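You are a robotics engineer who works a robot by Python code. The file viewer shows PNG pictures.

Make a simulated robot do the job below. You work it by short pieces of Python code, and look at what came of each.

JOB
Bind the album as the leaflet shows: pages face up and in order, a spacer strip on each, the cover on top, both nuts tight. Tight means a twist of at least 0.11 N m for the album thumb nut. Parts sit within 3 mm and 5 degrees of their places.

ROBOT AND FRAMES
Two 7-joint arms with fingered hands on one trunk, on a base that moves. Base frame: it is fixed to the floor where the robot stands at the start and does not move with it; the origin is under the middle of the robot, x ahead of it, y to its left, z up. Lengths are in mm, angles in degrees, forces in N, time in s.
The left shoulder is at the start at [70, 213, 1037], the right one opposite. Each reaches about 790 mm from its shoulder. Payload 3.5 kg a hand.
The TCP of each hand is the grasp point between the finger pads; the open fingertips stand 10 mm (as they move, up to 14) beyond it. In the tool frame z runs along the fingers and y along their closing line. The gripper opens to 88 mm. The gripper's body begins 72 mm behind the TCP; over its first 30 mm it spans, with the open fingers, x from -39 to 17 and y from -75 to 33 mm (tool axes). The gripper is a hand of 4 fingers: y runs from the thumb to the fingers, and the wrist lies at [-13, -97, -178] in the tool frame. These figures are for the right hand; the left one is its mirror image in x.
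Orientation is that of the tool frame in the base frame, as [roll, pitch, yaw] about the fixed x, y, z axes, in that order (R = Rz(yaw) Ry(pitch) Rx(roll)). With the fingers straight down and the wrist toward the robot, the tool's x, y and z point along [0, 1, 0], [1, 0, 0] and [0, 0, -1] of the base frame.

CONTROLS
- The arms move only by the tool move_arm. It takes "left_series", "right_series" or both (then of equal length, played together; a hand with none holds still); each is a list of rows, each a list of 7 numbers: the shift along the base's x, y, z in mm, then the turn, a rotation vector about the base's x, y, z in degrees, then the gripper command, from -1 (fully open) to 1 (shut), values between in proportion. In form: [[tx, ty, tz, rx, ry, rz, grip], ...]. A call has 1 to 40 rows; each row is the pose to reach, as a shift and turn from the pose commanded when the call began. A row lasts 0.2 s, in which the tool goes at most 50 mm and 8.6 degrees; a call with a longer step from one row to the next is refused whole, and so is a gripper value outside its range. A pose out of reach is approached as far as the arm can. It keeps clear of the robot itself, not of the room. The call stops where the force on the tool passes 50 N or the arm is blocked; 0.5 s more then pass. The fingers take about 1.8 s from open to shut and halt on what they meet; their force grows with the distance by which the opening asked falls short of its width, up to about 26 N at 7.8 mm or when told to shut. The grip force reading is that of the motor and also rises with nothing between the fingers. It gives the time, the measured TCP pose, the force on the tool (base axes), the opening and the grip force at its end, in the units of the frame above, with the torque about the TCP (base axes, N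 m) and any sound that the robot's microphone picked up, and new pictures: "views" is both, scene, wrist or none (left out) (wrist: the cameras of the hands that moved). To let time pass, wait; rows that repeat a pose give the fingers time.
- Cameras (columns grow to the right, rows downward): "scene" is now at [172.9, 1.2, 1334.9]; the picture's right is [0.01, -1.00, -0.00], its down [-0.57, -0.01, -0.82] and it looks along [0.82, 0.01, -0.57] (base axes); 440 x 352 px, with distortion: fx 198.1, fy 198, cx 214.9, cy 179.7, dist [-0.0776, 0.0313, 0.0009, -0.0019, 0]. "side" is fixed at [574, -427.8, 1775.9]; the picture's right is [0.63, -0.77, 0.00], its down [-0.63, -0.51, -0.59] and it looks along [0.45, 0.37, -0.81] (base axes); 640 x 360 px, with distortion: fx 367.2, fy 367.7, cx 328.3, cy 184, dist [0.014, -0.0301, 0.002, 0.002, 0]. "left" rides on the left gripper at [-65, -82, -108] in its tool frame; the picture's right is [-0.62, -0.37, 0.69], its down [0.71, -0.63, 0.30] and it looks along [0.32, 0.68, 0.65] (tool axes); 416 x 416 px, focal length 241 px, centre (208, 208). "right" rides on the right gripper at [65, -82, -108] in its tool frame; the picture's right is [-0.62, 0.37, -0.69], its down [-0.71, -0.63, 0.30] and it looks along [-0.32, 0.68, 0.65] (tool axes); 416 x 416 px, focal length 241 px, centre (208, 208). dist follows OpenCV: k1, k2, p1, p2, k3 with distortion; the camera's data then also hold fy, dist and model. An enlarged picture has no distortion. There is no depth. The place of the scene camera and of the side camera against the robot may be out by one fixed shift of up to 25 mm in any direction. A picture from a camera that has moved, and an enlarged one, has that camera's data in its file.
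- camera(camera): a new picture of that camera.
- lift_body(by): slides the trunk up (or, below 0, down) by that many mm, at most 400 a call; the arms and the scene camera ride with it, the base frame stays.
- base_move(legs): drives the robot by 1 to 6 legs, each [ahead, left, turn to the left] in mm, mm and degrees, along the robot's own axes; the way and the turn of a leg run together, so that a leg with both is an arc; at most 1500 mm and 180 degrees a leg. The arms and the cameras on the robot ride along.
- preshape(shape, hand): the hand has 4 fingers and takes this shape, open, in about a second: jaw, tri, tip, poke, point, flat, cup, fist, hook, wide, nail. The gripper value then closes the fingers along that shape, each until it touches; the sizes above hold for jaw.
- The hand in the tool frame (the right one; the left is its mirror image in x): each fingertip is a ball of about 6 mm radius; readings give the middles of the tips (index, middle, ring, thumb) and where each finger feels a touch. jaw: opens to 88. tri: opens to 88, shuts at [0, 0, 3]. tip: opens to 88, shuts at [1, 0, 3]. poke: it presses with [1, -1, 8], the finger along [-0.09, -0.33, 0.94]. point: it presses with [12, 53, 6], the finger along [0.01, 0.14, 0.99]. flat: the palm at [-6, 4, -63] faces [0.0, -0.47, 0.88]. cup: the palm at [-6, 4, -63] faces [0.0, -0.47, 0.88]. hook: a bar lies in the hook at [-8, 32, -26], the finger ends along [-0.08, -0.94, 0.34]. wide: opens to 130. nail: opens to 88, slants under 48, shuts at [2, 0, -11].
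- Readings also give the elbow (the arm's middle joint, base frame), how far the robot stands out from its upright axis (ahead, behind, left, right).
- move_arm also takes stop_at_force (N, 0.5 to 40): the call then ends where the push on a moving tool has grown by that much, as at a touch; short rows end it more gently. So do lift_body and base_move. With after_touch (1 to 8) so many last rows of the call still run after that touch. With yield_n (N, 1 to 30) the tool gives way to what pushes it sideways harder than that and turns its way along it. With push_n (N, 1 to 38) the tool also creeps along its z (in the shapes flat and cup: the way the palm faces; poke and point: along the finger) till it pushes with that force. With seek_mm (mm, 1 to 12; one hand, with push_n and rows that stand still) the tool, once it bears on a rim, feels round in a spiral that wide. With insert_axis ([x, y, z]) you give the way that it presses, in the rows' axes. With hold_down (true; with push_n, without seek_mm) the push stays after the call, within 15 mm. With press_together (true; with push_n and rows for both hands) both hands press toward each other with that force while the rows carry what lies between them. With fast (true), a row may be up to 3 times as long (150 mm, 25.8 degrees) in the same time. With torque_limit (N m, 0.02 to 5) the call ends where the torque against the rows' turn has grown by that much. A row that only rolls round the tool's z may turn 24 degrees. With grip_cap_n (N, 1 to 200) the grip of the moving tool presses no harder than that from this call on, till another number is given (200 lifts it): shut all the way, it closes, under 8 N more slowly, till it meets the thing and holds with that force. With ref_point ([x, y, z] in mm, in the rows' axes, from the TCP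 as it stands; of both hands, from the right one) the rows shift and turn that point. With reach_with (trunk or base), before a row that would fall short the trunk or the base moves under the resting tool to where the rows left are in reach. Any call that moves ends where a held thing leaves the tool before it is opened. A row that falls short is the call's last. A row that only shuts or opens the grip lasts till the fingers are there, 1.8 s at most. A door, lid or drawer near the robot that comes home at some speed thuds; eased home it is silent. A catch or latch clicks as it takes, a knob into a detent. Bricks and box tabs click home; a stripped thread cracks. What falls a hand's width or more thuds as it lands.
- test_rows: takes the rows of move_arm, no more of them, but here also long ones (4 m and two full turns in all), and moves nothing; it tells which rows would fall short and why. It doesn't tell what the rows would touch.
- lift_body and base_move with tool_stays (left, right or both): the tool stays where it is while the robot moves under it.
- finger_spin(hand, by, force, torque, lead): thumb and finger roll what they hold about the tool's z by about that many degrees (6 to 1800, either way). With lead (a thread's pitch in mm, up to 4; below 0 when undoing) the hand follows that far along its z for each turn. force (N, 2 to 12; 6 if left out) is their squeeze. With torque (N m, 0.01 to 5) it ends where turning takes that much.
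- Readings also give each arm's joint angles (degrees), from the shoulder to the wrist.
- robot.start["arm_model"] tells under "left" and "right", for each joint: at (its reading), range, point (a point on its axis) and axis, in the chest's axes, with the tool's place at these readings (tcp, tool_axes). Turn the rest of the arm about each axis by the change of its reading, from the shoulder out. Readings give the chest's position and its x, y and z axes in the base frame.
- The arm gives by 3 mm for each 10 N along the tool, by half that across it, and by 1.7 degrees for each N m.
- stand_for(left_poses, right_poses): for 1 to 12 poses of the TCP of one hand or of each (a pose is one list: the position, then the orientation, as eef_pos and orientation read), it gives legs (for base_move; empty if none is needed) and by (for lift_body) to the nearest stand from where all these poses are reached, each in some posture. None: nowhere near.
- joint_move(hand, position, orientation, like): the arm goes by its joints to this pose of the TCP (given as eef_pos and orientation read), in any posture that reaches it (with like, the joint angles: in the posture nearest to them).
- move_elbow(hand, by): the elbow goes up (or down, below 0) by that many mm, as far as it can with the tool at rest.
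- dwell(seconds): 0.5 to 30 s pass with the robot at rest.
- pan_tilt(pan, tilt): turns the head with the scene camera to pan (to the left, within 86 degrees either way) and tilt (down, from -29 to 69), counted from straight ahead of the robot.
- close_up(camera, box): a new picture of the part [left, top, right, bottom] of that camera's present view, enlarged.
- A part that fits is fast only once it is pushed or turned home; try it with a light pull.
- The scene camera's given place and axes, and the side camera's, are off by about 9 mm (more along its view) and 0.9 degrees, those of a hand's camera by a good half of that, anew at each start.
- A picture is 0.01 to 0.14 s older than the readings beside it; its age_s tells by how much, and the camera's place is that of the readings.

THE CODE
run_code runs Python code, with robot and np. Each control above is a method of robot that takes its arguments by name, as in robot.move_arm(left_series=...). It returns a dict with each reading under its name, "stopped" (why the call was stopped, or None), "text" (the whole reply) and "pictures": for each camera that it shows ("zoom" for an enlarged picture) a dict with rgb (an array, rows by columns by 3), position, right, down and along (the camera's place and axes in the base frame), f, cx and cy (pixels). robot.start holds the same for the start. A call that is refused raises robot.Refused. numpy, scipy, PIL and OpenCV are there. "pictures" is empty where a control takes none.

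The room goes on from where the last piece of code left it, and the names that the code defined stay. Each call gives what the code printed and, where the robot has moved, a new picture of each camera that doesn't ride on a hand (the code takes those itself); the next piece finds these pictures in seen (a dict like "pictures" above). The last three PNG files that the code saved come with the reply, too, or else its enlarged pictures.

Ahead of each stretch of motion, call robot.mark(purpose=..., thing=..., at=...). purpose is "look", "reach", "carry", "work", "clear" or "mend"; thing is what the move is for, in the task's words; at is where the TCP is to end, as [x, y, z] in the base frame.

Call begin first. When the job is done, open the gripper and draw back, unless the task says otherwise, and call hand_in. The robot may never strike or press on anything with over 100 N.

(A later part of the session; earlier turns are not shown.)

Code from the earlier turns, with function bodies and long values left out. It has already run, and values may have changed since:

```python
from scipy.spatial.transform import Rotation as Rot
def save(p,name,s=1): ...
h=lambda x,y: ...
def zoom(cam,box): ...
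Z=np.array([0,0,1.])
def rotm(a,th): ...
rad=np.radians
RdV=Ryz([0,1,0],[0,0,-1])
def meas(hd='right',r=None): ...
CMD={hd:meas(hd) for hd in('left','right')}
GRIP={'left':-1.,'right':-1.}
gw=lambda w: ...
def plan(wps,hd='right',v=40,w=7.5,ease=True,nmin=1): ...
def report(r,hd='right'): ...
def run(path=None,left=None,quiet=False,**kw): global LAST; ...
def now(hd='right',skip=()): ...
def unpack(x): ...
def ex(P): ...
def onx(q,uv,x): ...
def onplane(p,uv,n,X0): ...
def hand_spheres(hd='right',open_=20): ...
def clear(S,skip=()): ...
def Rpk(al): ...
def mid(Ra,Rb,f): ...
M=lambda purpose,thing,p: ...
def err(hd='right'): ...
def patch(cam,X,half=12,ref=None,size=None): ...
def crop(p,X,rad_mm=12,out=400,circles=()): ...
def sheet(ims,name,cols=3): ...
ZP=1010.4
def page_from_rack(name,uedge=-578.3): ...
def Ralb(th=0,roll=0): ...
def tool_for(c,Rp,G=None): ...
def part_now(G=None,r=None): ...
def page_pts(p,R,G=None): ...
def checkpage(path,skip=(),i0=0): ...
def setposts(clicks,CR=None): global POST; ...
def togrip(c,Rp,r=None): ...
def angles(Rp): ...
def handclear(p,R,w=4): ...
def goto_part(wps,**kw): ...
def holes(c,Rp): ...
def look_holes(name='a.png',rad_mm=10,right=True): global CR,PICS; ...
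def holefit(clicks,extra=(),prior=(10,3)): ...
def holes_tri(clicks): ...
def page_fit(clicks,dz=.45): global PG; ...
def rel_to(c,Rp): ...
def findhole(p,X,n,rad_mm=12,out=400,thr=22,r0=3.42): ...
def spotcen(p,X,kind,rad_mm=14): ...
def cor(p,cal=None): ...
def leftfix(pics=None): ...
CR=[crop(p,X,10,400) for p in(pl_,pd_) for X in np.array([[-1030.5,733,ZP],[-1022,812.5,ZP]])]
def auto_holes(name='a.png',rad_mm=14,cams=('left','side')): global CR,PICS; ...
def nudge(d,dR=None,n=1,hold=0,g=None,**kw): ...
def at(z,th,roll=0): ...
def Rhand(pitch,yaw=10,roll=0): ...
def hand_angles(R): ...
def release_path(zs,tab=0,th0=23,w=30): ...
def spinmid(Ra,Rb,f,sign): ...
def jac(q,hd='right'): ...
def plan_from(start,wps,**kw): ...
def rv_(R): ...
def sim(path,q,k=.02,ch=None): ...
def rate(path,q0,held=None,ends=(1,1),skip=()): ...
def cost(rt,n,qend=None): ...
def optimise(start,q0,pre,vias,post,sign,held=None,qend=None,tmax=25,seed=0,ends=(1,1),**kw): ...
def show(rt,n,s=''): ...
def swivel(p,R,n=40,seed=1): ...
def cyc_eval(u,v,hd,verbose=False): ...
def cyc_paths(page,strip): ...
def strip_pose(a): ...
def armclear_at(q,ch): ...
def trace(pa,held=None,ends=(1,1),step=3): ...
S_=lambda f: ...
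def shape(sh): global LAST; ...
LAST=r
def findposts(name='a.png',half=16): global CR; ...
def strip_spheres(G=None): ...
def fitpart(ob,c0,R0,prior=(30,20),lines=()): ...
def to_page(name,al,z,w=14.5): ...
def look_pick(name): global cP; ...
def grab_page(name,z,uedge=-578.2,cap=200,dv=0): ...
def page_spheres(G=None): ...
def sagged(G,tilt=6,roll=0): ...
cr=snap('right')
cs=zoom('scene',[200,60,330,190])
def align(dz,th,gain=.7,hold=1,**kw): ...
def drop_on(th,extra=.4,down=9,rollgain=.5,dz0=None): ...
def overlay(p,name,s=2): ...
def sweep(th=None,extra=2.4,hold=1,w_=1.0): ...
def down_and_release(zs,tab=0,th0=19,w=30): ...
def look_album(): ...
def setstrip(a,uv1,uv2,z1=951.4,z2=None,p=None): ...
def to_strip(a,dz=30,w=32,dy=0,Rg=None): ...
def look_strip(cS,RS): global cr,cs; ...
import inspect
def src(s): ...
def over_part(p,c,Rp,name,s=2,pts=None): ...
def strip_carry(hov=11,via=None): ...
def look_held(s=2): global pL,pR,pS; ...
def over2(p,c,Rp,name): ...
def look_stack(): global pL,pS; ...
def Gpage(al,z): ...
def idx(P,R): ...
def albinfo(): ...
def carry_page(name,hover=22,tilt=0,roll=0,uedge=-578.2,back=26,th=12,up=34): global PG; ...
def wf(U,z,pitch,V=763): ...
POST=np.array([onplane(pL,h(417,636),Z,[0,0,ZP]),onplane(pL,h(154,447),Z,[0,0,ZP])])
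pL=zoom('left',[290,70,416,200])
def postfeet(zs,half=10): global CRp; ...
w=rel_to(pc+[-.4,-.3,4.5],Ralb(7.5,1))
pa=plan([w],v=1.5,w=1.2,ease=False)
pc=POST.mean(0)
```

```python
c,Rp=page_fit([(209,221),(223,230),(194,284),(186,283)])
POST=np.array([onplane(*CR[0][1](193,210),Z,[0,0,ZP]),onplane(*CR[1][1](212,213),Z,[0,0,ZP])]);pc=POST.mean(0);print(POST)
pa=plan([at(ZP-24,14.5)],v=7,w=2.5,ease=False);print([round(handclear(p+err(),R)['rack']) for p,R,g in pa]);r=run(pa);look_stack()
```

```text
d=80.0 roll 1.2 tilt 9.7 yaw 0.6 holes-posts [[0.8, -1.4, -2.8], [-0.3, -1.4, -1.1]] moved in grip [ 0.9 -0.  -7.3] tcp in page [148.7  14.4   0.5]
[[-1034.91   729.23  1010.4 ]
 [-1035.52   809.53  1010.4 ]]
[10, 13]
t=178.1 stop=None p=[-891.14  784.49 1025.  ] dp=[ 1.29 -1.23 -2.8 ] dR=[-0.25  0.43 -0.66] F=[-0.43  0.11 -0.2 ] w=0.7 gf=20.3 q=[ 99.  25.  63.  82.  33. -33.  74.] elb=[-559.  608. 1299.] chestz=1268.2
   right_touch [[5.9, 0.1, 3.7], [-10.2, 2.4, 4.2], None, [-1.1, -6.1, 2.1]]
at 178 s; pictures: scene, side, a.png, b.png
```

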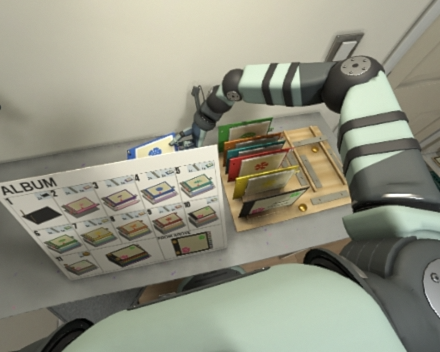

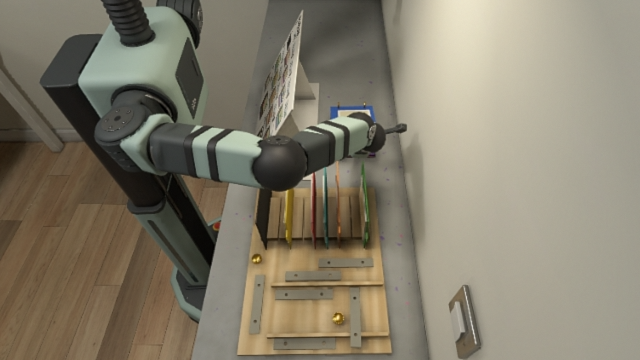

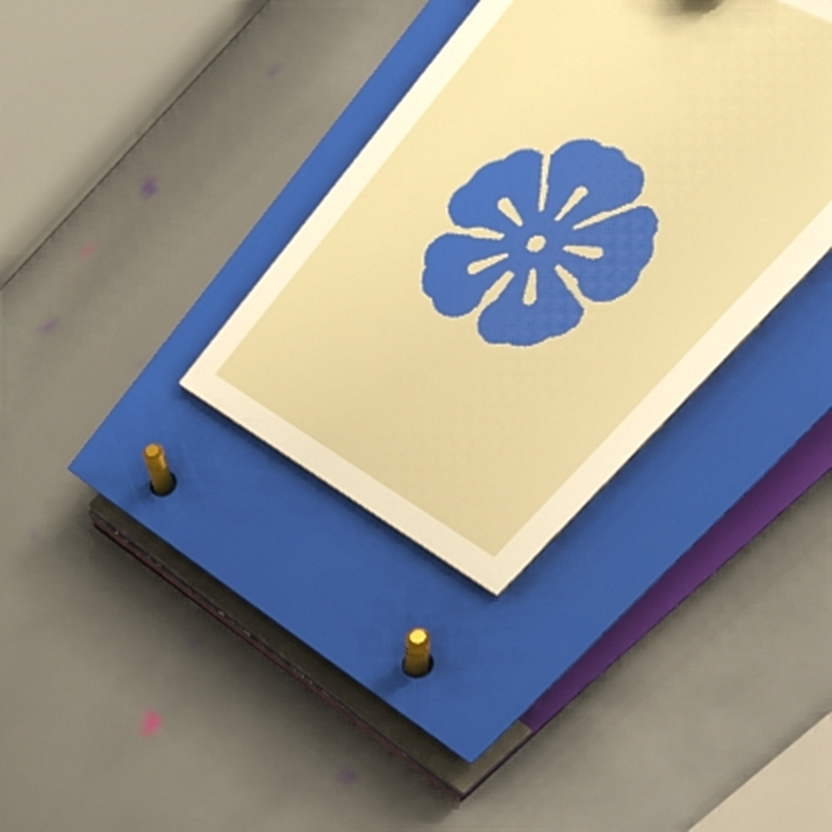

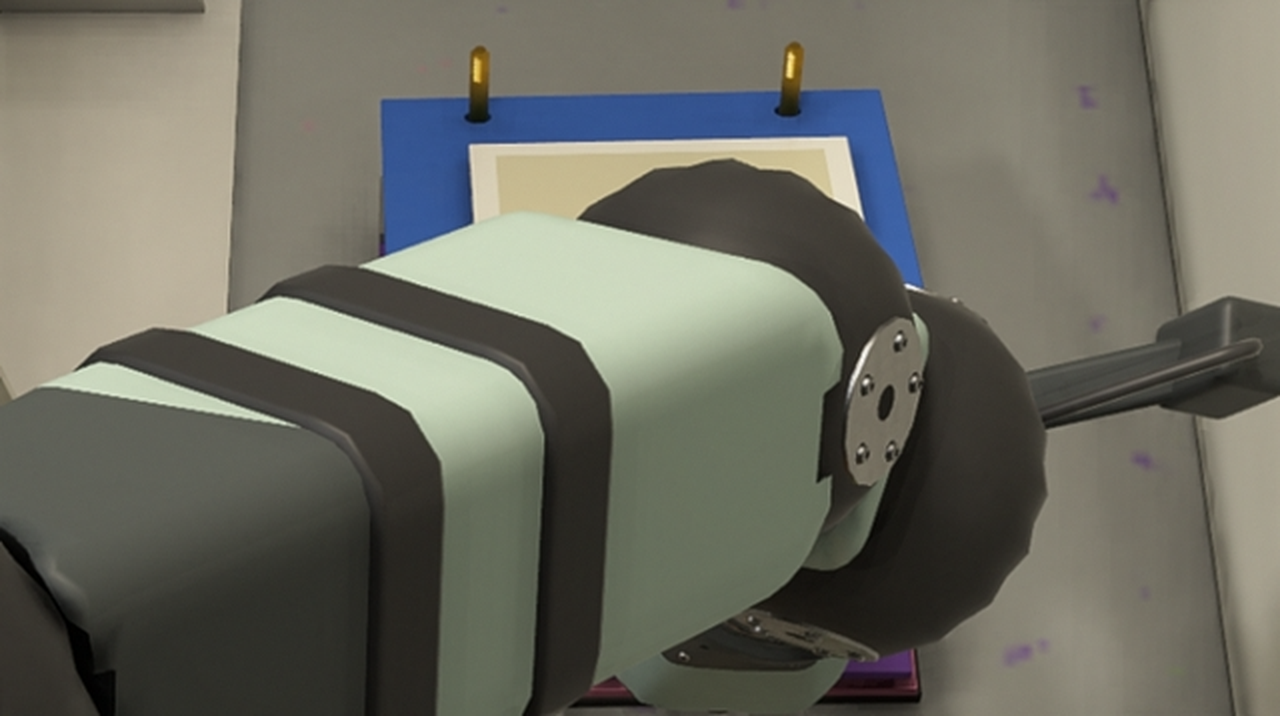

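```python
p1,p2=down_and_release(954.3,tab=0,th0=18)
r=run(p1);M('clear','blue page 6',p2[-1][0]);r=run(p2);look_stack()
cB=zoom('side',[225,250,405,358]);save(cB,'c.png',2)
```

```text
hand 19.05780596951667 2.6566546646769016 -5.926132096169015
F0 [145.02  12.41 986.89]
 15 rows; margin 30.0 err 0 step 3 {'wall': 23, 'leaf': 66, 'rib': 96, 'rack': 16, 'board': 55, 'table': 24, 'switch': 267} end q [112.   7.  53.  79.  50. -30.  75.]
  test: every row is in reach
[17, 19, 18, 16, 16, 21, 30, 37, 43, 41, 37, 42, 46, 47, 47]
t=180.5 stop=None p=[-895.04  785.3  1008.4 ] dp=[ 0.65 -0.77 -2.  ] dR=[-0.11  0.35 -0.58] F=[-0.18 -0.37  0.  ] w=30.0 gf=0.0 q=[ 99.  22.  61.  80.  34. -32.  74.] elb=[-576.  615. 1297.] chestz=1268.2
t=182.8 stop=None p=[-872.72  782.28 1016.7 ] dp=[ 2.31 -1.39 -2.59] dR=[ 0.27  0.51 -0.49] F=[-0.35 -0.88 -1.  ] w=30.2 gf=0.1 q=[111.   9.  55.  81.  52. -28.  75.] elb=[-640.  613. 1357.] chestz=1266.7
at 183 s; pictures: scene, side, a.png, b.png, c.png
```

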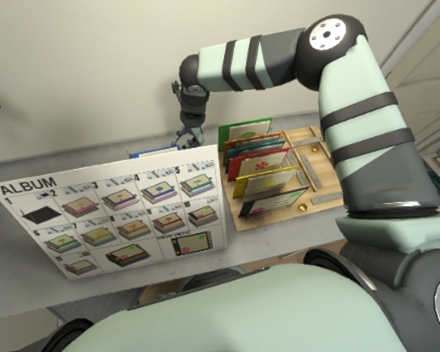

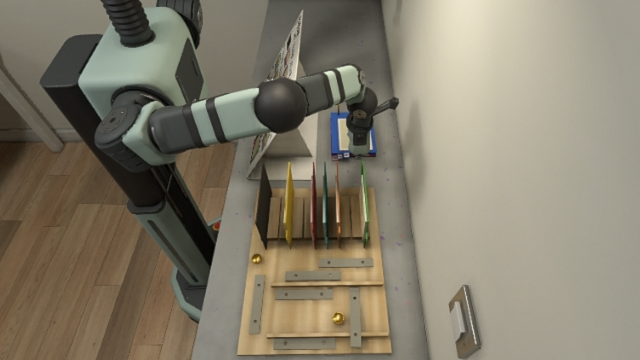

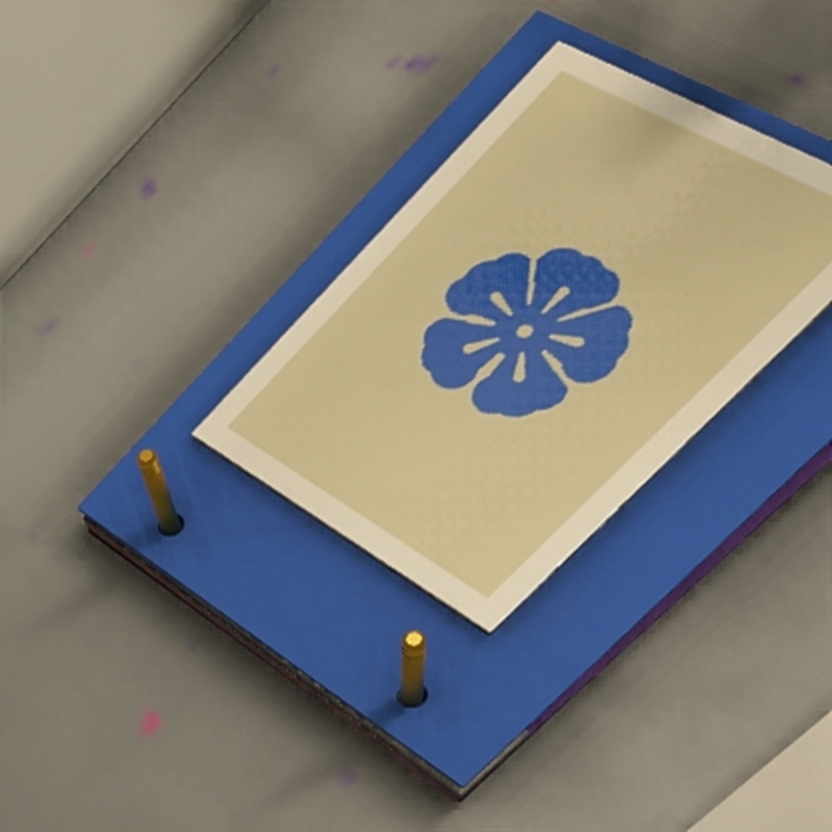

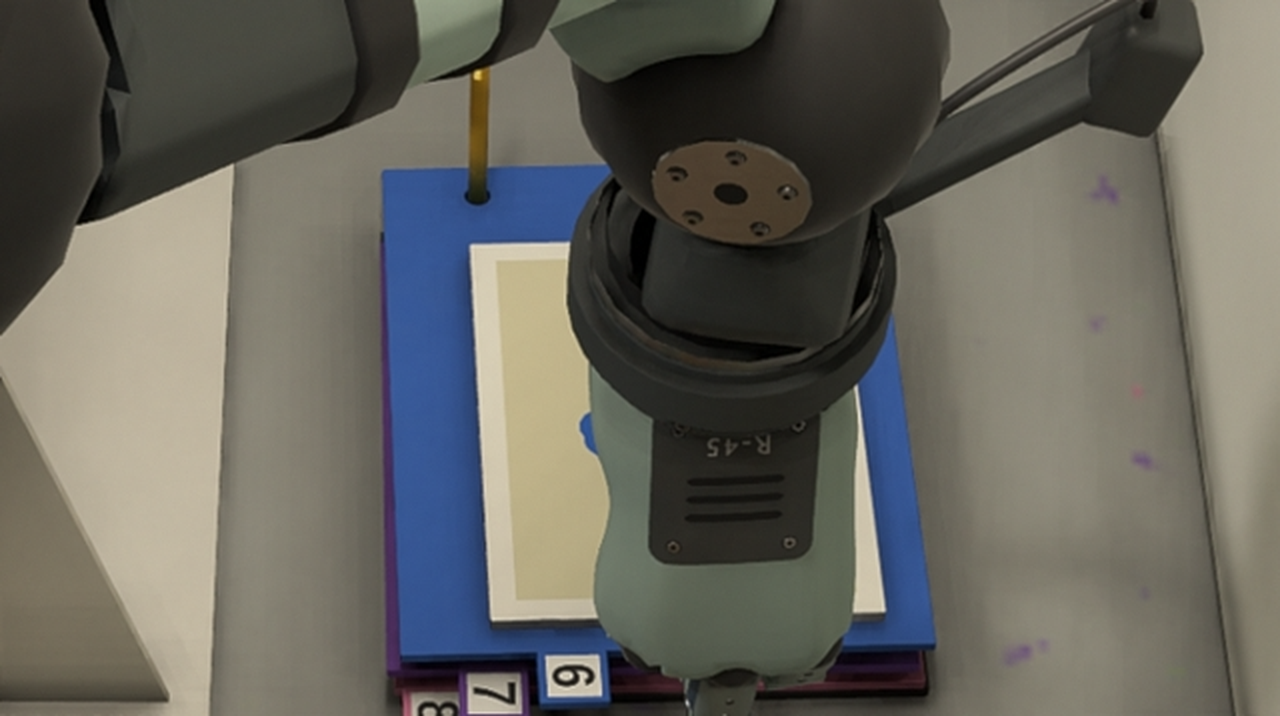

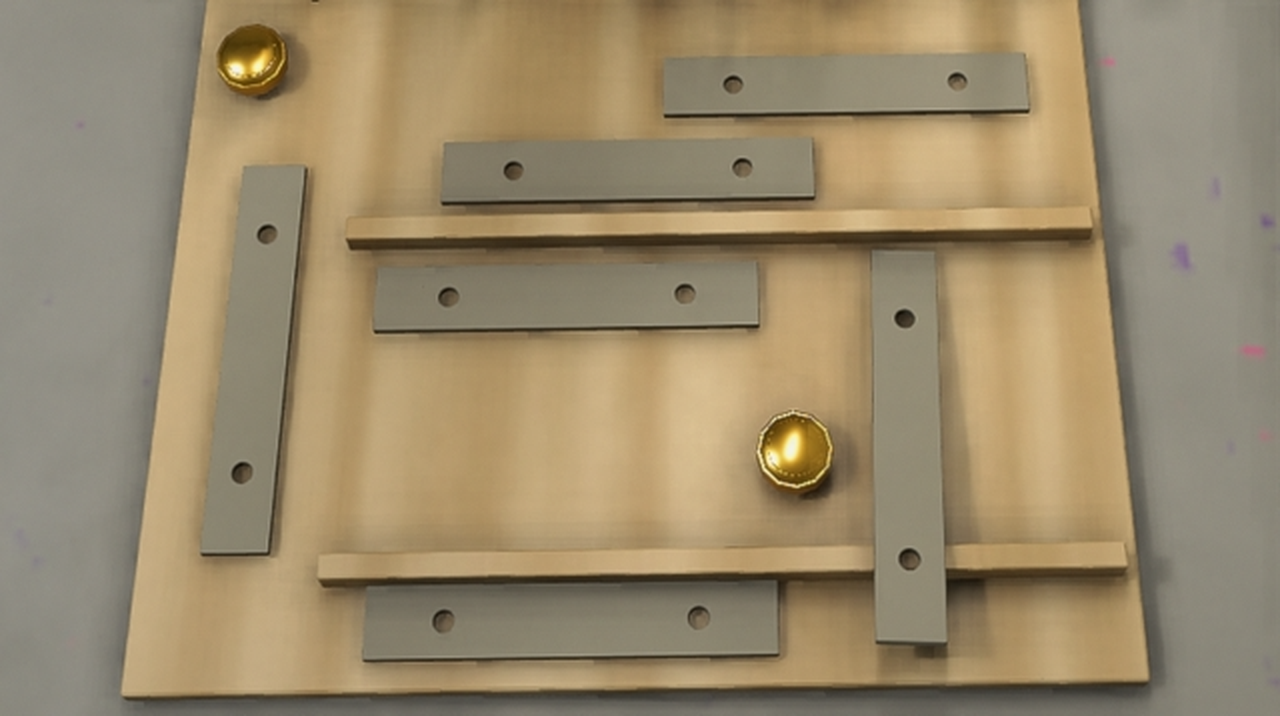

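```python
POST=np.array([onplane(pL,h(414,638),Z,[0,0,ZP]),onplane(pL,h(147,456),Z,[0,0,ZP])]);pc=POST.mean(0);albinfo()
setstrip('A',(267,233),(241,472));setstrip('D',(448,297),(685,294));setstrip('C',(513,171),(742,167));setstrip('B',(733,84),(957,82));setstrip('F',(443,620),(699,617));setstrip('G',(904,318),(909,559),954.8,964.3)
pa,cS,RS,Rg=to_strip('A');trace(pa)
```

```text
yaw 1.2 shift [-46.41  -3.88] 46.6 [[-1035.67   729.46  1010.4 ]
 [-1037.35   809.37  1010.4 ]]
A (array([-488.87,  531.61,  951.4 ]), array([-408.68,  531.17,  951.4 ])) 80.2
D (array([-465.69,  595.31,  951.4 ]), array([-465.73,  675.73,  951.4 ])) 80.4
C (array([-510.19,  615.54,  951.4 ]), array([-510.64,  695.7 ,  951.4 ])) 80.2
B (array([-541.78,  692.91,  951.4 ]), array([-541.52,  773.03,  951.4 ])) 80.1
F (array([-362.54,  599.59,  951.4 ]), array([-362.48,  680.13,  951.4 ])) 80.5
G (array([-455.44,  749.36,  954.8 ]), array([-375.93,  746.24,  964.3 ])) 80.1
 22 rows; margin 1.0 err 1 step 21 {'wall': 41, 'leaf': 95, 'rib': 119, 'rack': 20, 'board': 23, 'table': 48, 'switch': 179} end q [127. 138.  68. 137.  74.  17. -91.]
  test: every row is in reach
 22 rows; margin 1.0 err 1 step 21 {'wall': 41, 'leaf': 95, 'rib': 119, 'rack': 20, 'board': 23, 'table': 48, 'switch': 179} end q [127. 138.  68. 137.  74.  17. -91.]
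    [-878.  784. 1044.] [114.   7.  55.  79.  54. -32.  74.]
    [-843.  771. 1118.] [126.  15.  56.  91.  55. -30.  67.]
    [-764.  764. 1126.] [134.  30.  49. 107.  50. -17.  46.]
    [-696.  773. 1125.] [139.  45.  41. 112.  43.  -7.  17.]
    [-611.  754. 1121.] [149.  66.  31. 116.  40.  -6. -16.]
    [-518.  660. 1099.] [166. 112.  46. 119.  81.  -5. -59.]
    [-458.  553. 1047.] [129. 127.  79. 135.  83.   1. -76.]
    [-449.  531.  981.] [127. 138.  68. 137.  74.  17. -91.]
  test: every row is in reach
at 183 s; pictures: scene, side
```

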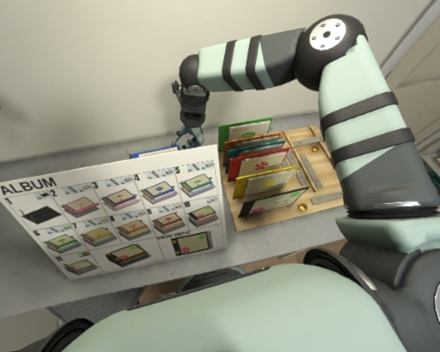

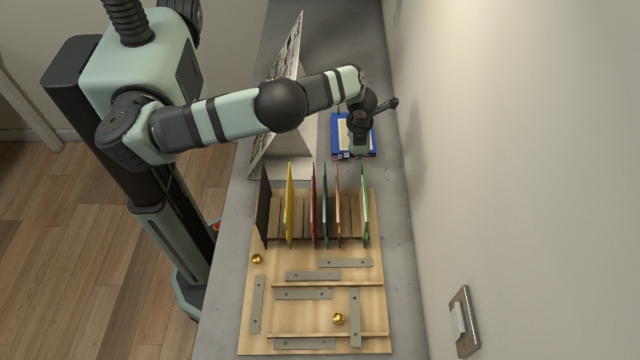

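```python
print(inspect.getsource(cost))
p0,R0=CMD['right'];g=gw(32)
wps,pa,rt=optimise(CMD['right'],LAST['right_joint angles'],[(p0+[-2,0,70],R0)],[([-800,765,1126],.2),([-660,740,1128],.5),([-510,640,1100],.8)],[(cS+[0,0,60],Rg),(cS+[0,0,30],Rg)],0,tmax=40,v=44,w=8)
trace(pa)
```

```text
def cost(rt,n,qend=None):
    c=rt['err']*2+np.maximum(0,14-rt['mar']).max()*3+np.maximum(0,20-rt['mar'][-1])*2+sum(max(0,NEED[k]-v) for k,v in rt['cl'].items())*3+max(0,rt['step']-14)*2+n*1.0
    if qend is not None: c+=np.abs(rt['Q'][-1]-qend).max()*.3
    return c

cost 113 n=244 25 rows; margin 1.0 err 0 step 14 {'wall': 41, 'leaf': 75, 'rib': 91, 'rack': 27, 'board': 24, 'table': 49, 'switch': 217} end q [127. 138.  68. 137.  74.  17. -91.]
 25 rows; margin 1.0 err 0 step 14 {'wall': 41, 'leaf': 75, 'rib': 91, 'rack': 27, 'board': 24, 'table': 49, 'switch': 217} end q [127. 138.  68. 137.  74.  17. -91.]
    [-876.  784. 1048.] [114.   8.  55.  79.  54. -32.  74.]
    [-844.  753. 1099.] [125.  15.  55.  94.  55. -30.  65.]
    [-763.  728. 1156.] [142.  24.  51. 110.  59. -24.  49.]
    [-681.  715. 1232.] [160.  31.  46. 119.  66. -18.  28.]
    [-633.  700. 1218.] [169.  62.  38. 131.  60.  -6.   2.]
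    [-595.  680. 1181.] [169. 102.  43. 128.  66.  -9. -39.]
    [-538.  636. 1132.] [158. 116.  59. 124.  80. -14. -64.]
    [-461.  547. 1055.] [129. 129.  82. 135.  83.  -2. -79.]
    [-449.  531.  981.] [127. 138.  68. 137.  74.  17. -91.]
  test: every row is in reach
at 183 s; pictures: scene, side
```

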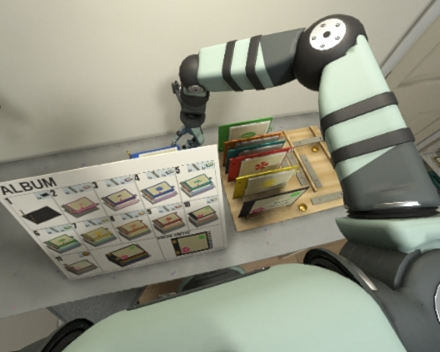

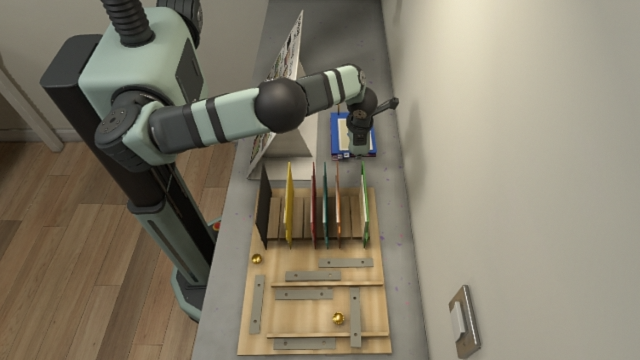

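```python
g0=GRIP['right'];Rm=rotm([0,1,0],rad(25))@RdV
ws=[(p0+[-2,0,70],R0,g0),([-803,762,1128],mid(R0,Rm,.25),g),([-660,725,1128],mid(R0,Rm,.7),g),([-520,630,1095],Rm,g),(cS+[-4,8,65],mid(Rm,Rg,.75),g),(cS+[0,0,28],Rg,g)]
pa=plan(ws,v=44,w=8);trace(pa)
```

```text
19 rows; margin 1.0 err 0 step 22 {'wall': 41, 'leaf': 97, 'rib': 115, 'rack': 21, 'board': 21, 'table': 46, 'switch': 218} end q [128. 138.  67. 137.  75.  18. -92.]
    [-876.  784. 1046.] [114.   8.  55.  79.  54. -32.  74.]
    [-833.  771. 1123.] [128.  16.  55.  92.  55. -31.  64.]
    [-748.  749. 1128.] [137.  33.  48. 112.  51. -15.  43.]
    [-661.  725. 1128.] [148.  54.  37. 124.  48.  -4.   9.]
    [-551.  658. 1107.] [169. 105.  39. 128.  80.  -0. -41.]
    [-470.  566. 1053.] [132. 125.  76. 133.  83.  -1. -73.]
    [-449.  531.  979.] [128. 138.  67. 137.  75.  18. -92.]
  test: every row is in reach
at 183 s; pictures: scene, side
```

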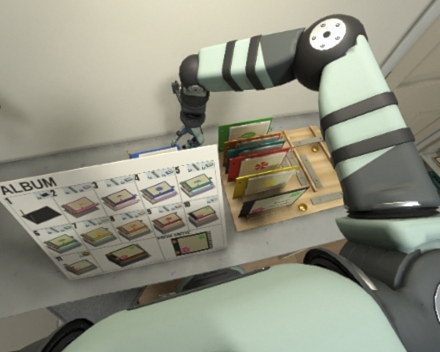

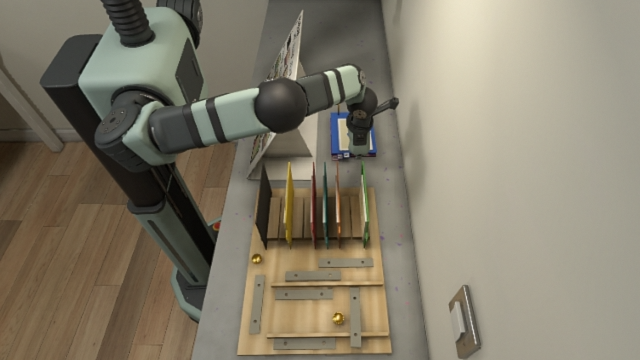

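```python
M('reach','spacer strip',cS+[0,0,9]);r=run(pa);now();look_strip(cS,RS)
```

```text
t=187.7 stop=None p=[-448.48  529.48  975.2 ] dp=[ 0.29 -1.9  -4.2 ] dR=[-0.4   0.7  -0.18] F=[-0.65  0.16  0.2 ] w=31.7 gf=0.1 q=[115. 135.  68. 137.  63.  16. -91.] elb=[-422.  173. 1177.] chestz=1267.1
  clear hand {'wall': 332, 'leaf': 281, 'rib': 290, 'rack': 90, 'board': 4, 'table': 29, 'switch': 335} arm {'wall': 426, 'leaf': 248, 'rib': 244, 'rack': 137, 'board': 161, 'table': 175, 'switch': 409}
at 188 s; pictures: scene, side, a.png, b.png
```

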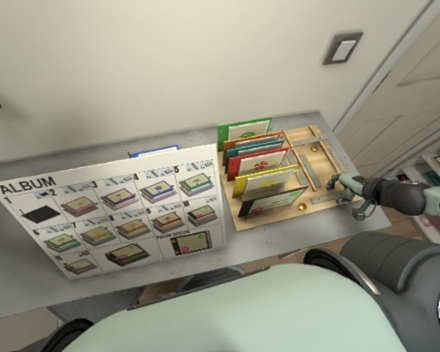

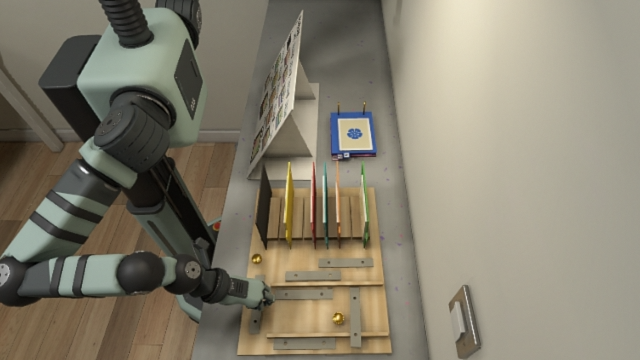

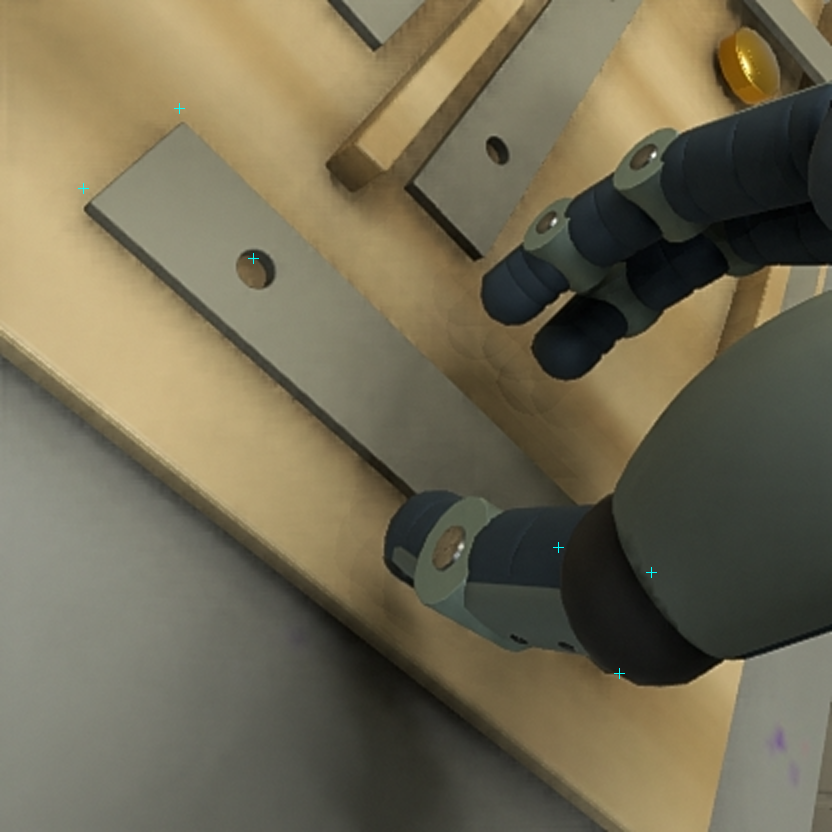

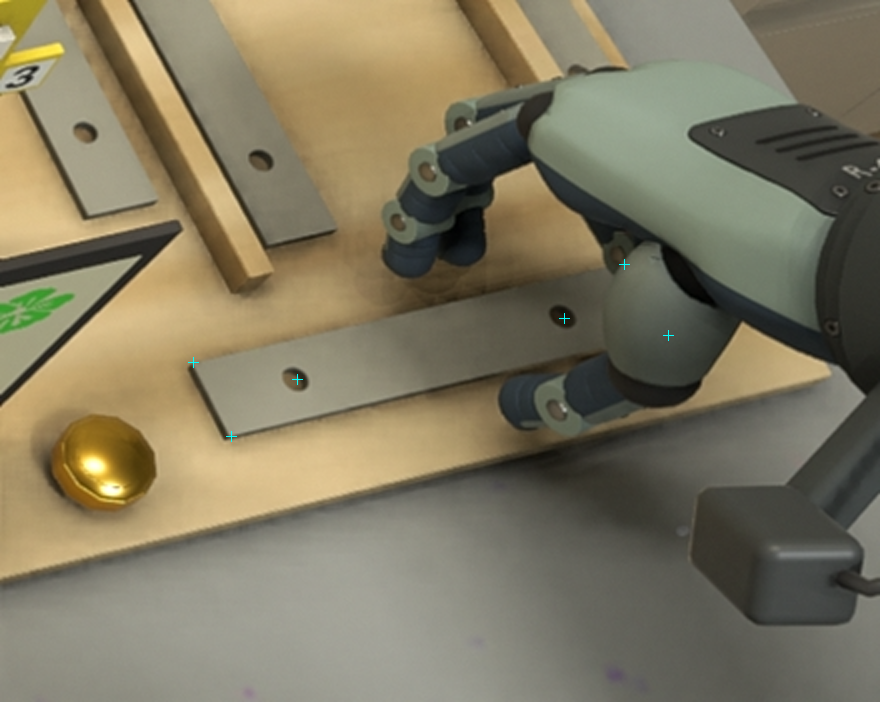

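```python
def pinch_flat(dxy=(0,0),z=960.5,cap=8):
    pm,Rm=meas();p0,R0=CMD['right'];dz=z-pm[2]
    dR=np.degrees(rv_(R0@Rm.T))
    run(plan([(p0+[dxy[0],dxy[1],dz],Rot.from_rotvec(rad(dR)*.7).as_matrix()@R0)],v=9,ease=False))
    run([CMD['right']+(GRIP['right'],)]*2,push_n=3)
    r=run([CMD['right']+(1.,)],push_n=3,grip_cap_n=cap);print(r['right_fingertips']);return r
r=pinch_flat((0,0.5))
M('carry','spacer strip',np.r_[pc[:2],970])
r=nudge([0,0,24],n=3);PG=(np.array([1.,-3,9]),RdV.T@RS);c,Rp=part_now();look_strip(c,Rp)
```

```text
t=188.5 stop=None p=[-447.68  531.68  962.1 ] dp=[ 1.1  -0.21 -2.6 ] dR=[-0.28  0.59 -0.21] F=[-0.16 -0.65  0.2 ] w=31.7 gf=0.0 q=[116. 136.  64. 136.  60.  18. -94.] elb=[-421.  168. 1173.] chestz=1267.1
t=189.0 stop=None p=[-448.03  531.72  960.3 ] dp=[0. 0. 0.] dR=[0. 0. 0.] F=[-0.61  0.52  0.6 ] w=31.7 gf=0.1 q=[116. 136.  64. 136.  59.  19. -95.] elb=[-420.  170. 1172.] chestz=1267.1
   left_mean force [0.39, 0.19, -0.24]
   right_mean force [0.35, -0.32, 0.17]
t=190.9 stop=None p=[-448.14  530.51  962.6 ] dp=[0. 0. 0.] dR=[0. 0. 0.] F=[ 1.29 -0.18  3.2 ] w=1.3 gf=8.5 q=[116. 136.  64. 136.  59.  19. -95.] elb=[-424.  169. 1169.] chestz=1266.1
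   right_touch [None, [-5.0, 7.4, 9.4], None, [-3.1, -14.2, 7.7]]
[[6.0, -4.0, 1.4], [-6.2, 8.3, 3.2], [-20.0, -5.9, -50.3], [0.6, -12.8, 2.6]]
t=192.0 stop=None p=[-447.45  531.49  983.  ] dp=[ 0.7   0.98 -3.6 ] dR=[-0.1  0.1  0.1] F=[ 0.19  0.23 -0.4 ] w=0.8 gf=8.8 q=[114. 134.  70. 138.  63.  16. -89.] elb=[-415.  171. 1181.] chestz=1266.1
   right_touch [None, [-5.1, 8.1, 9.3], None, [-3.4, -11.9, 7.6]]
at 192 s; pictures: scene, side, a.png, b.png
```

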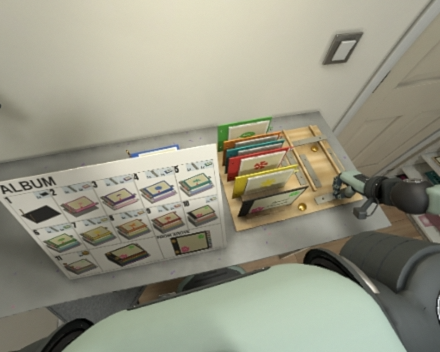

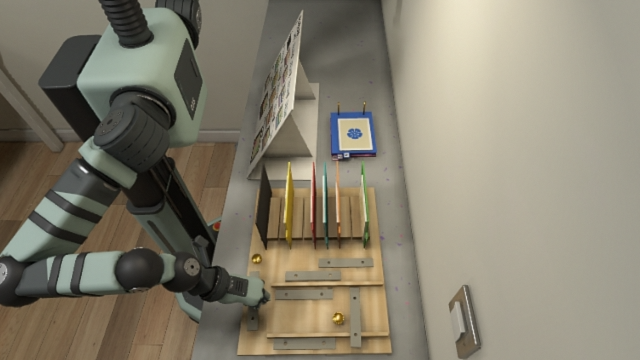

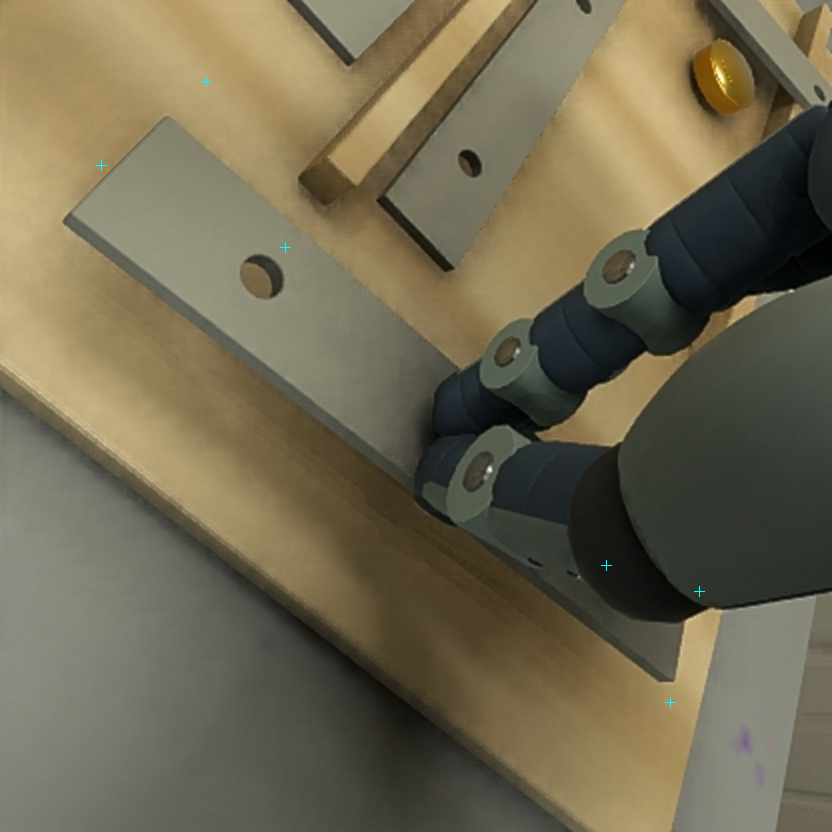

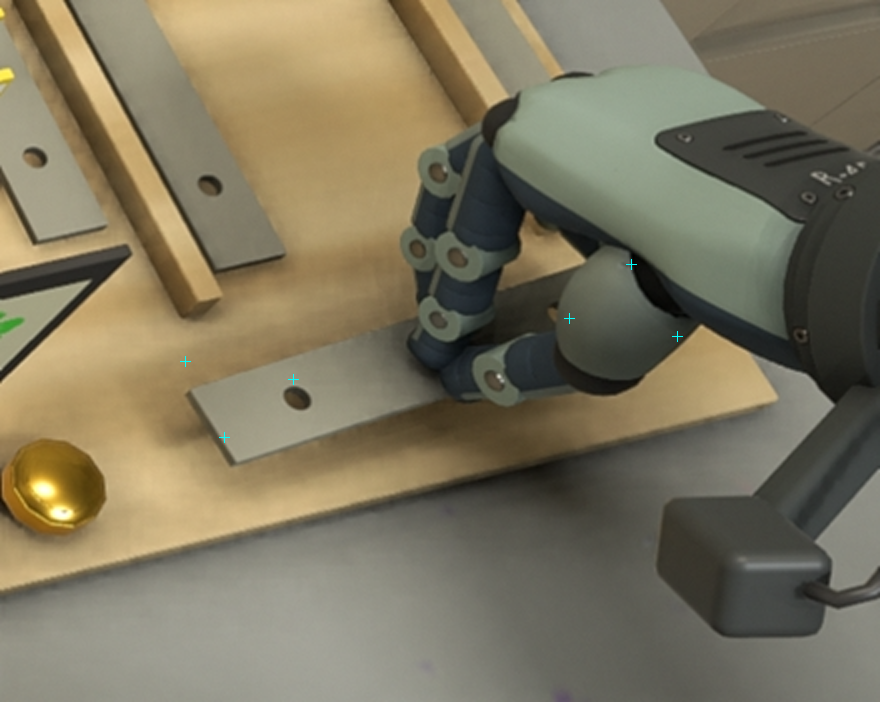

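```python
ob=[(cr,h(262,276),(0,-40,0),.5),(cr,h(166,116),(-11,-64,0),.7),(cr,h(70,213),(11,-64,0),.7),(cr,h(675,681),(11,64,-3),1.5),(cs,h(297,398),(0,-40,0),.5),(cs,h(190,392),(-11,-64,0),.7),(cs,h(236,463),(11,-64,0),.7)]
c,Rp=fitpart(ob,c,Rp);PG=togrip(c,Rp);print(PG)
def strip_carry(hov=13,vias=None):
    p0,R0=CMD['right'];end=tool_for(pc+[0,0,hov],Ralb());Re=end[1]
    f=lambda x:mid(R0,Re,x)
    ws=[(p0+[0,0,40],f(.03))]+[(p,f(x)) for p,x in(vias or[([-505,p0[1]+.4*(770-p0[1]),1112],.25),([-660,p0[1]+.85*(770-p0[1]),1128],.55),([-860,770,1112],.85)])]+[(end[0]+[22,0,35],Re),end]
    pa=plan(ws,v=44,w=8);trace(pa,strip_spheres());return pa
pa=strip_carry()
```

```text
fit res [0.5 0.5 0.3 0.2 0.2 0.6 0.4] []
(array([ 1.02, -4.2 ,  9.7 ]), array([[-0.07, -1.  ,  0.06],
       [-1.  ,  0.07,  0.06],
       [-0.06, -0.05, -1.  ]]))
 21 rows; margin 4.0 err 0 step 10 {'wall': 76, 'leaf': 30, 'rib': 65, 'rack': 19, 'board': 61, 'table': 86, 'switch': 207} end q [ 95.  -7.  74.  52.  40. -30. -99.]
    [-448.  531. 1008.] [112. 132.  77. 140.  66.  12. -85.]
    [-482.  594. 1098.] [110. 110.  96. 134.  75.  -5. -76.]
    [-560.  678. 1122.] [108.  86.  93. 123.  69.  -9. -78.]
    [-668.  736. 1128.] [106.  64.  91. 111.  62. -12. -82.]
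    [-785.  763. 1121.] [103.  43.  88.  99.  56. -15. -87.]
    [-905.  771. 1105.] [102.  22.  85.  83.  50. -21. -93.]
    [-1018.   771.  1068.] [ 99.  -2.  78.  58.  44. -30. -99.]
  test: every row is in reach
at 192 s; pictures: scene, side
```

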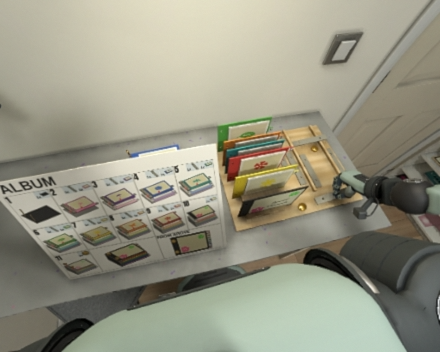

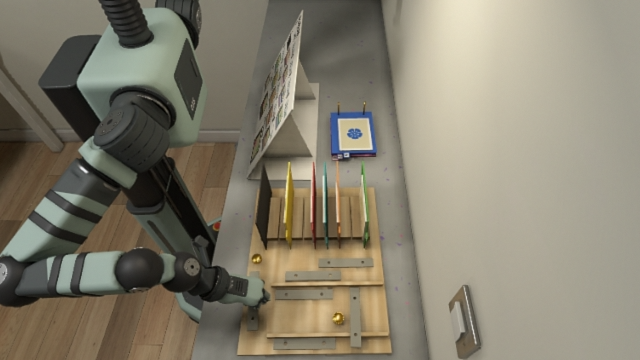

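```python
r=run(pa);now();look_held()
```

```text
t=197.5 stop=None p=[-1038.94   771.78  1032.1 ] dp=[ 1.11  0.6  -1.16] dR=[ 0.12 -0.26  0.32] F=[-0.55  0.59  0.  ] w=0.7 gf=8.2 q=[  94.   -6.   79.   53.   44.  -27. -102.] elb=[-719.  618. 1282.] chestz=1264.3
   right_touch [None, [-4.5, 8.9, 10.9], None, [-3.2, -11.9, 8.5]]
  clear hand {'wall': 89, 'leaf': 76, 'rib': 71, 'rack': 183, 'board': 247, 'table': 84, 'switch': 519} arm {'wall': 87, 'leaf': 18, 'rib': 82, 'rack': 128, 'board': 234, 'table': 223, 'switch': 369}
[ 1.16  0.64 11.85] roll 0.1 tilt 0.3 yaw 0.3
at 197 s; pictures: scene, side, a.png, b.png, c.png
```

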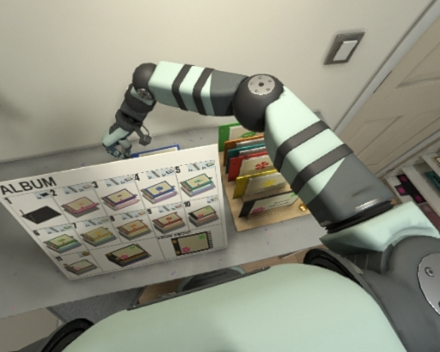

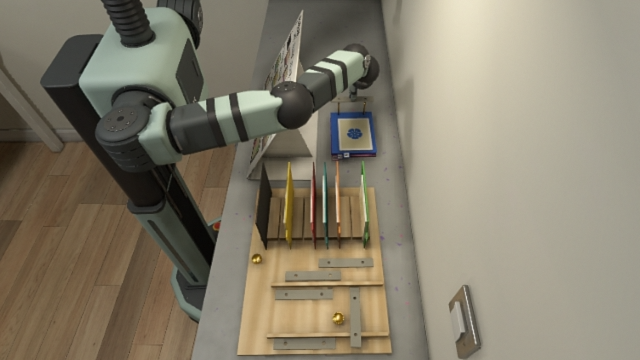

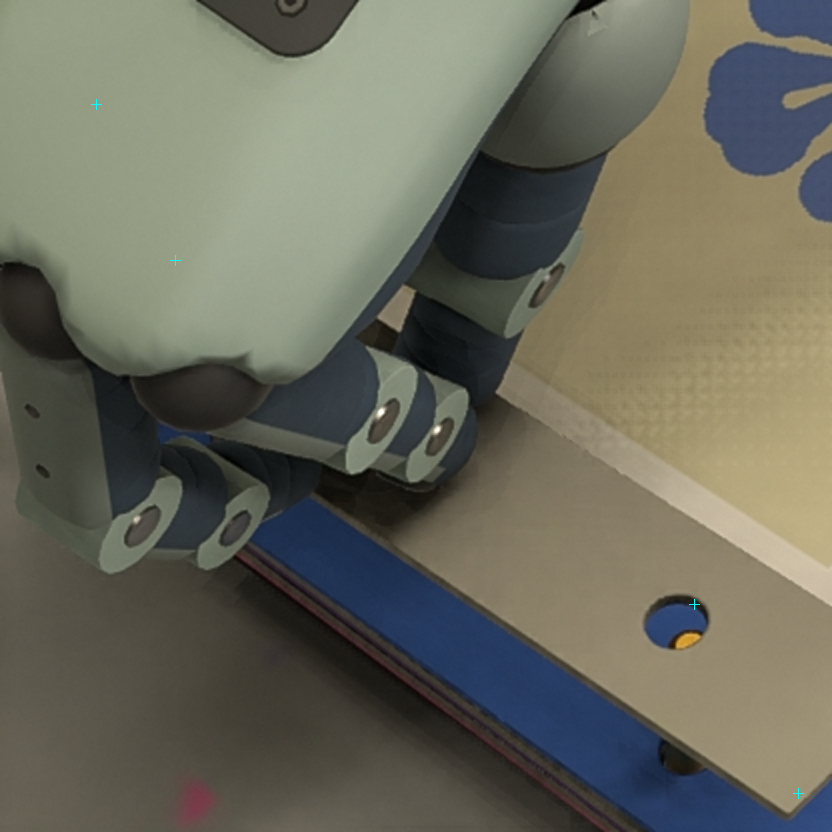

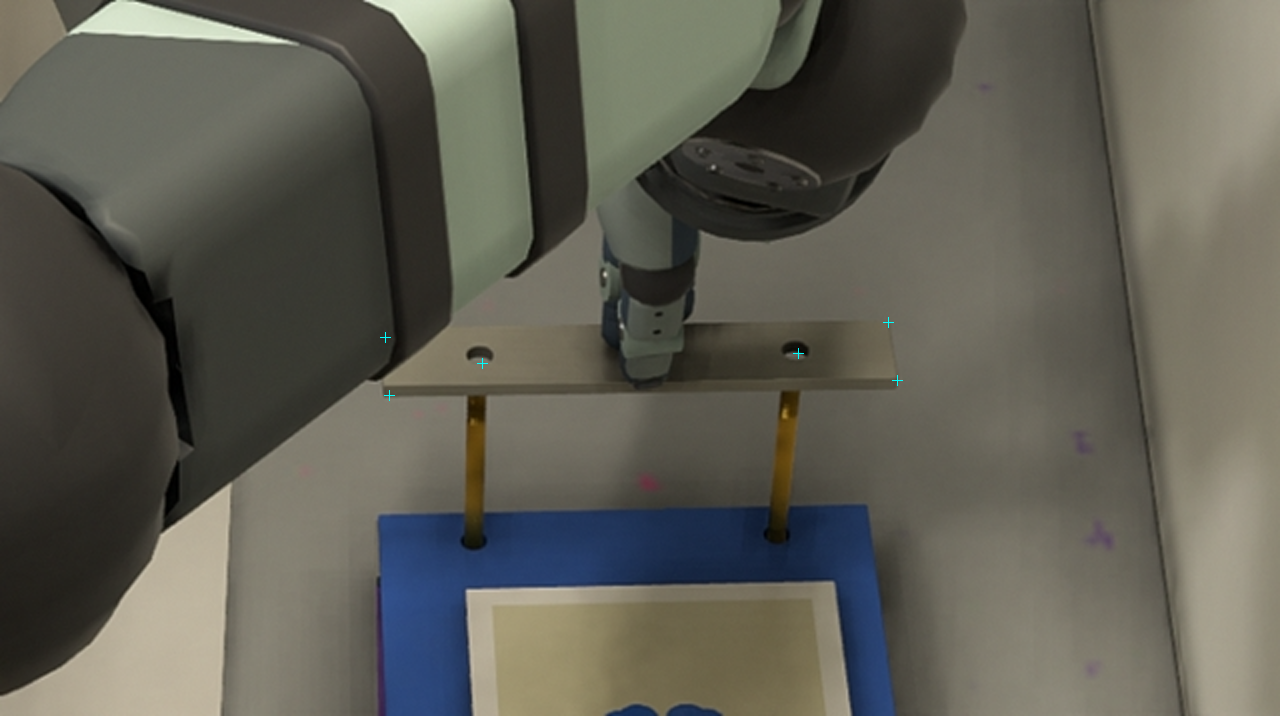

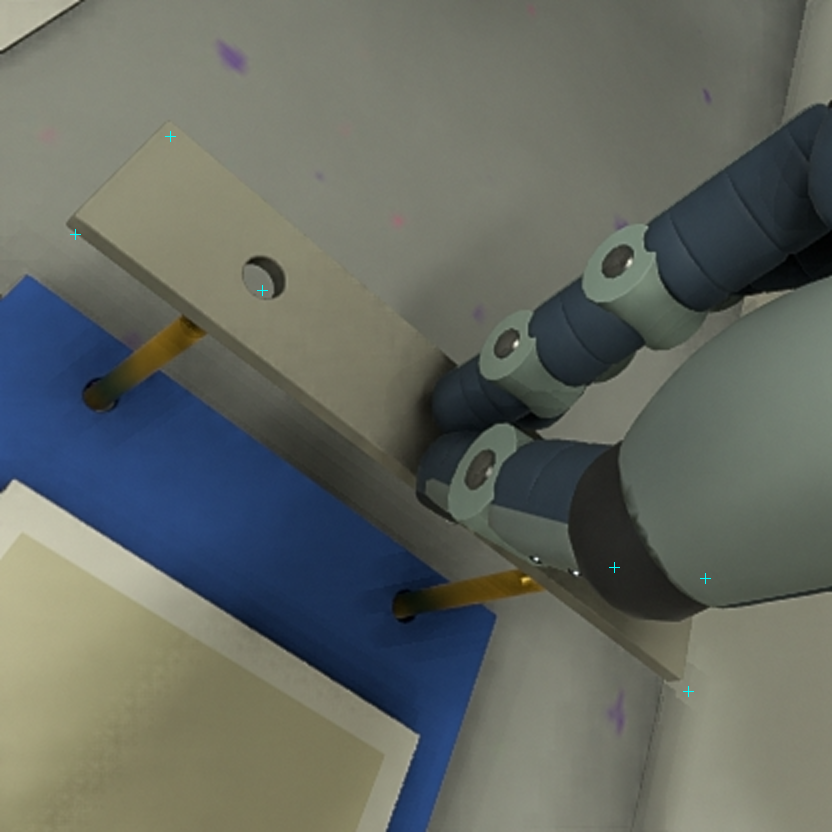

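```python
LAST=robot.move_elbow(hand='right',by=35);report(LAST);now();CMD['right']=meas();look_held()
```

```text
t=198.6 stop=None p=[-1040.44   770.16  1032.8 ] dp=[-0.39 -1.01 -0.46] dR=[ 0.22 -0.37  0.12] F=[ 0.   0.  -0.5] w=0.7 gf=8.0 q=[102.  -7.  59.  59.  22. -33. -83.] elb=[-720.  615. 1314.] chestz=1268.4
   right_touch [None, [-4.4, 9.0, 11.1], None, [-3.6, -12.5, 7.9]]
  clear hand {'wall': 88, 'leaf': 76, 'rib': 72, 'rack': 187, 'board': 250, 'table': 86, 'switch': 521} arm {'wall': 87, 'leaf': 37, 'rib': 102, 'rack': 149, 'board': 248, 'table': 225, 'switch': 377}
[-0.32 -0.97 12.56] roll 0.2 tilt 0.4 yaw 0.1
at 199 s; pictures: scene, side, a.png, b.png, c.png
```

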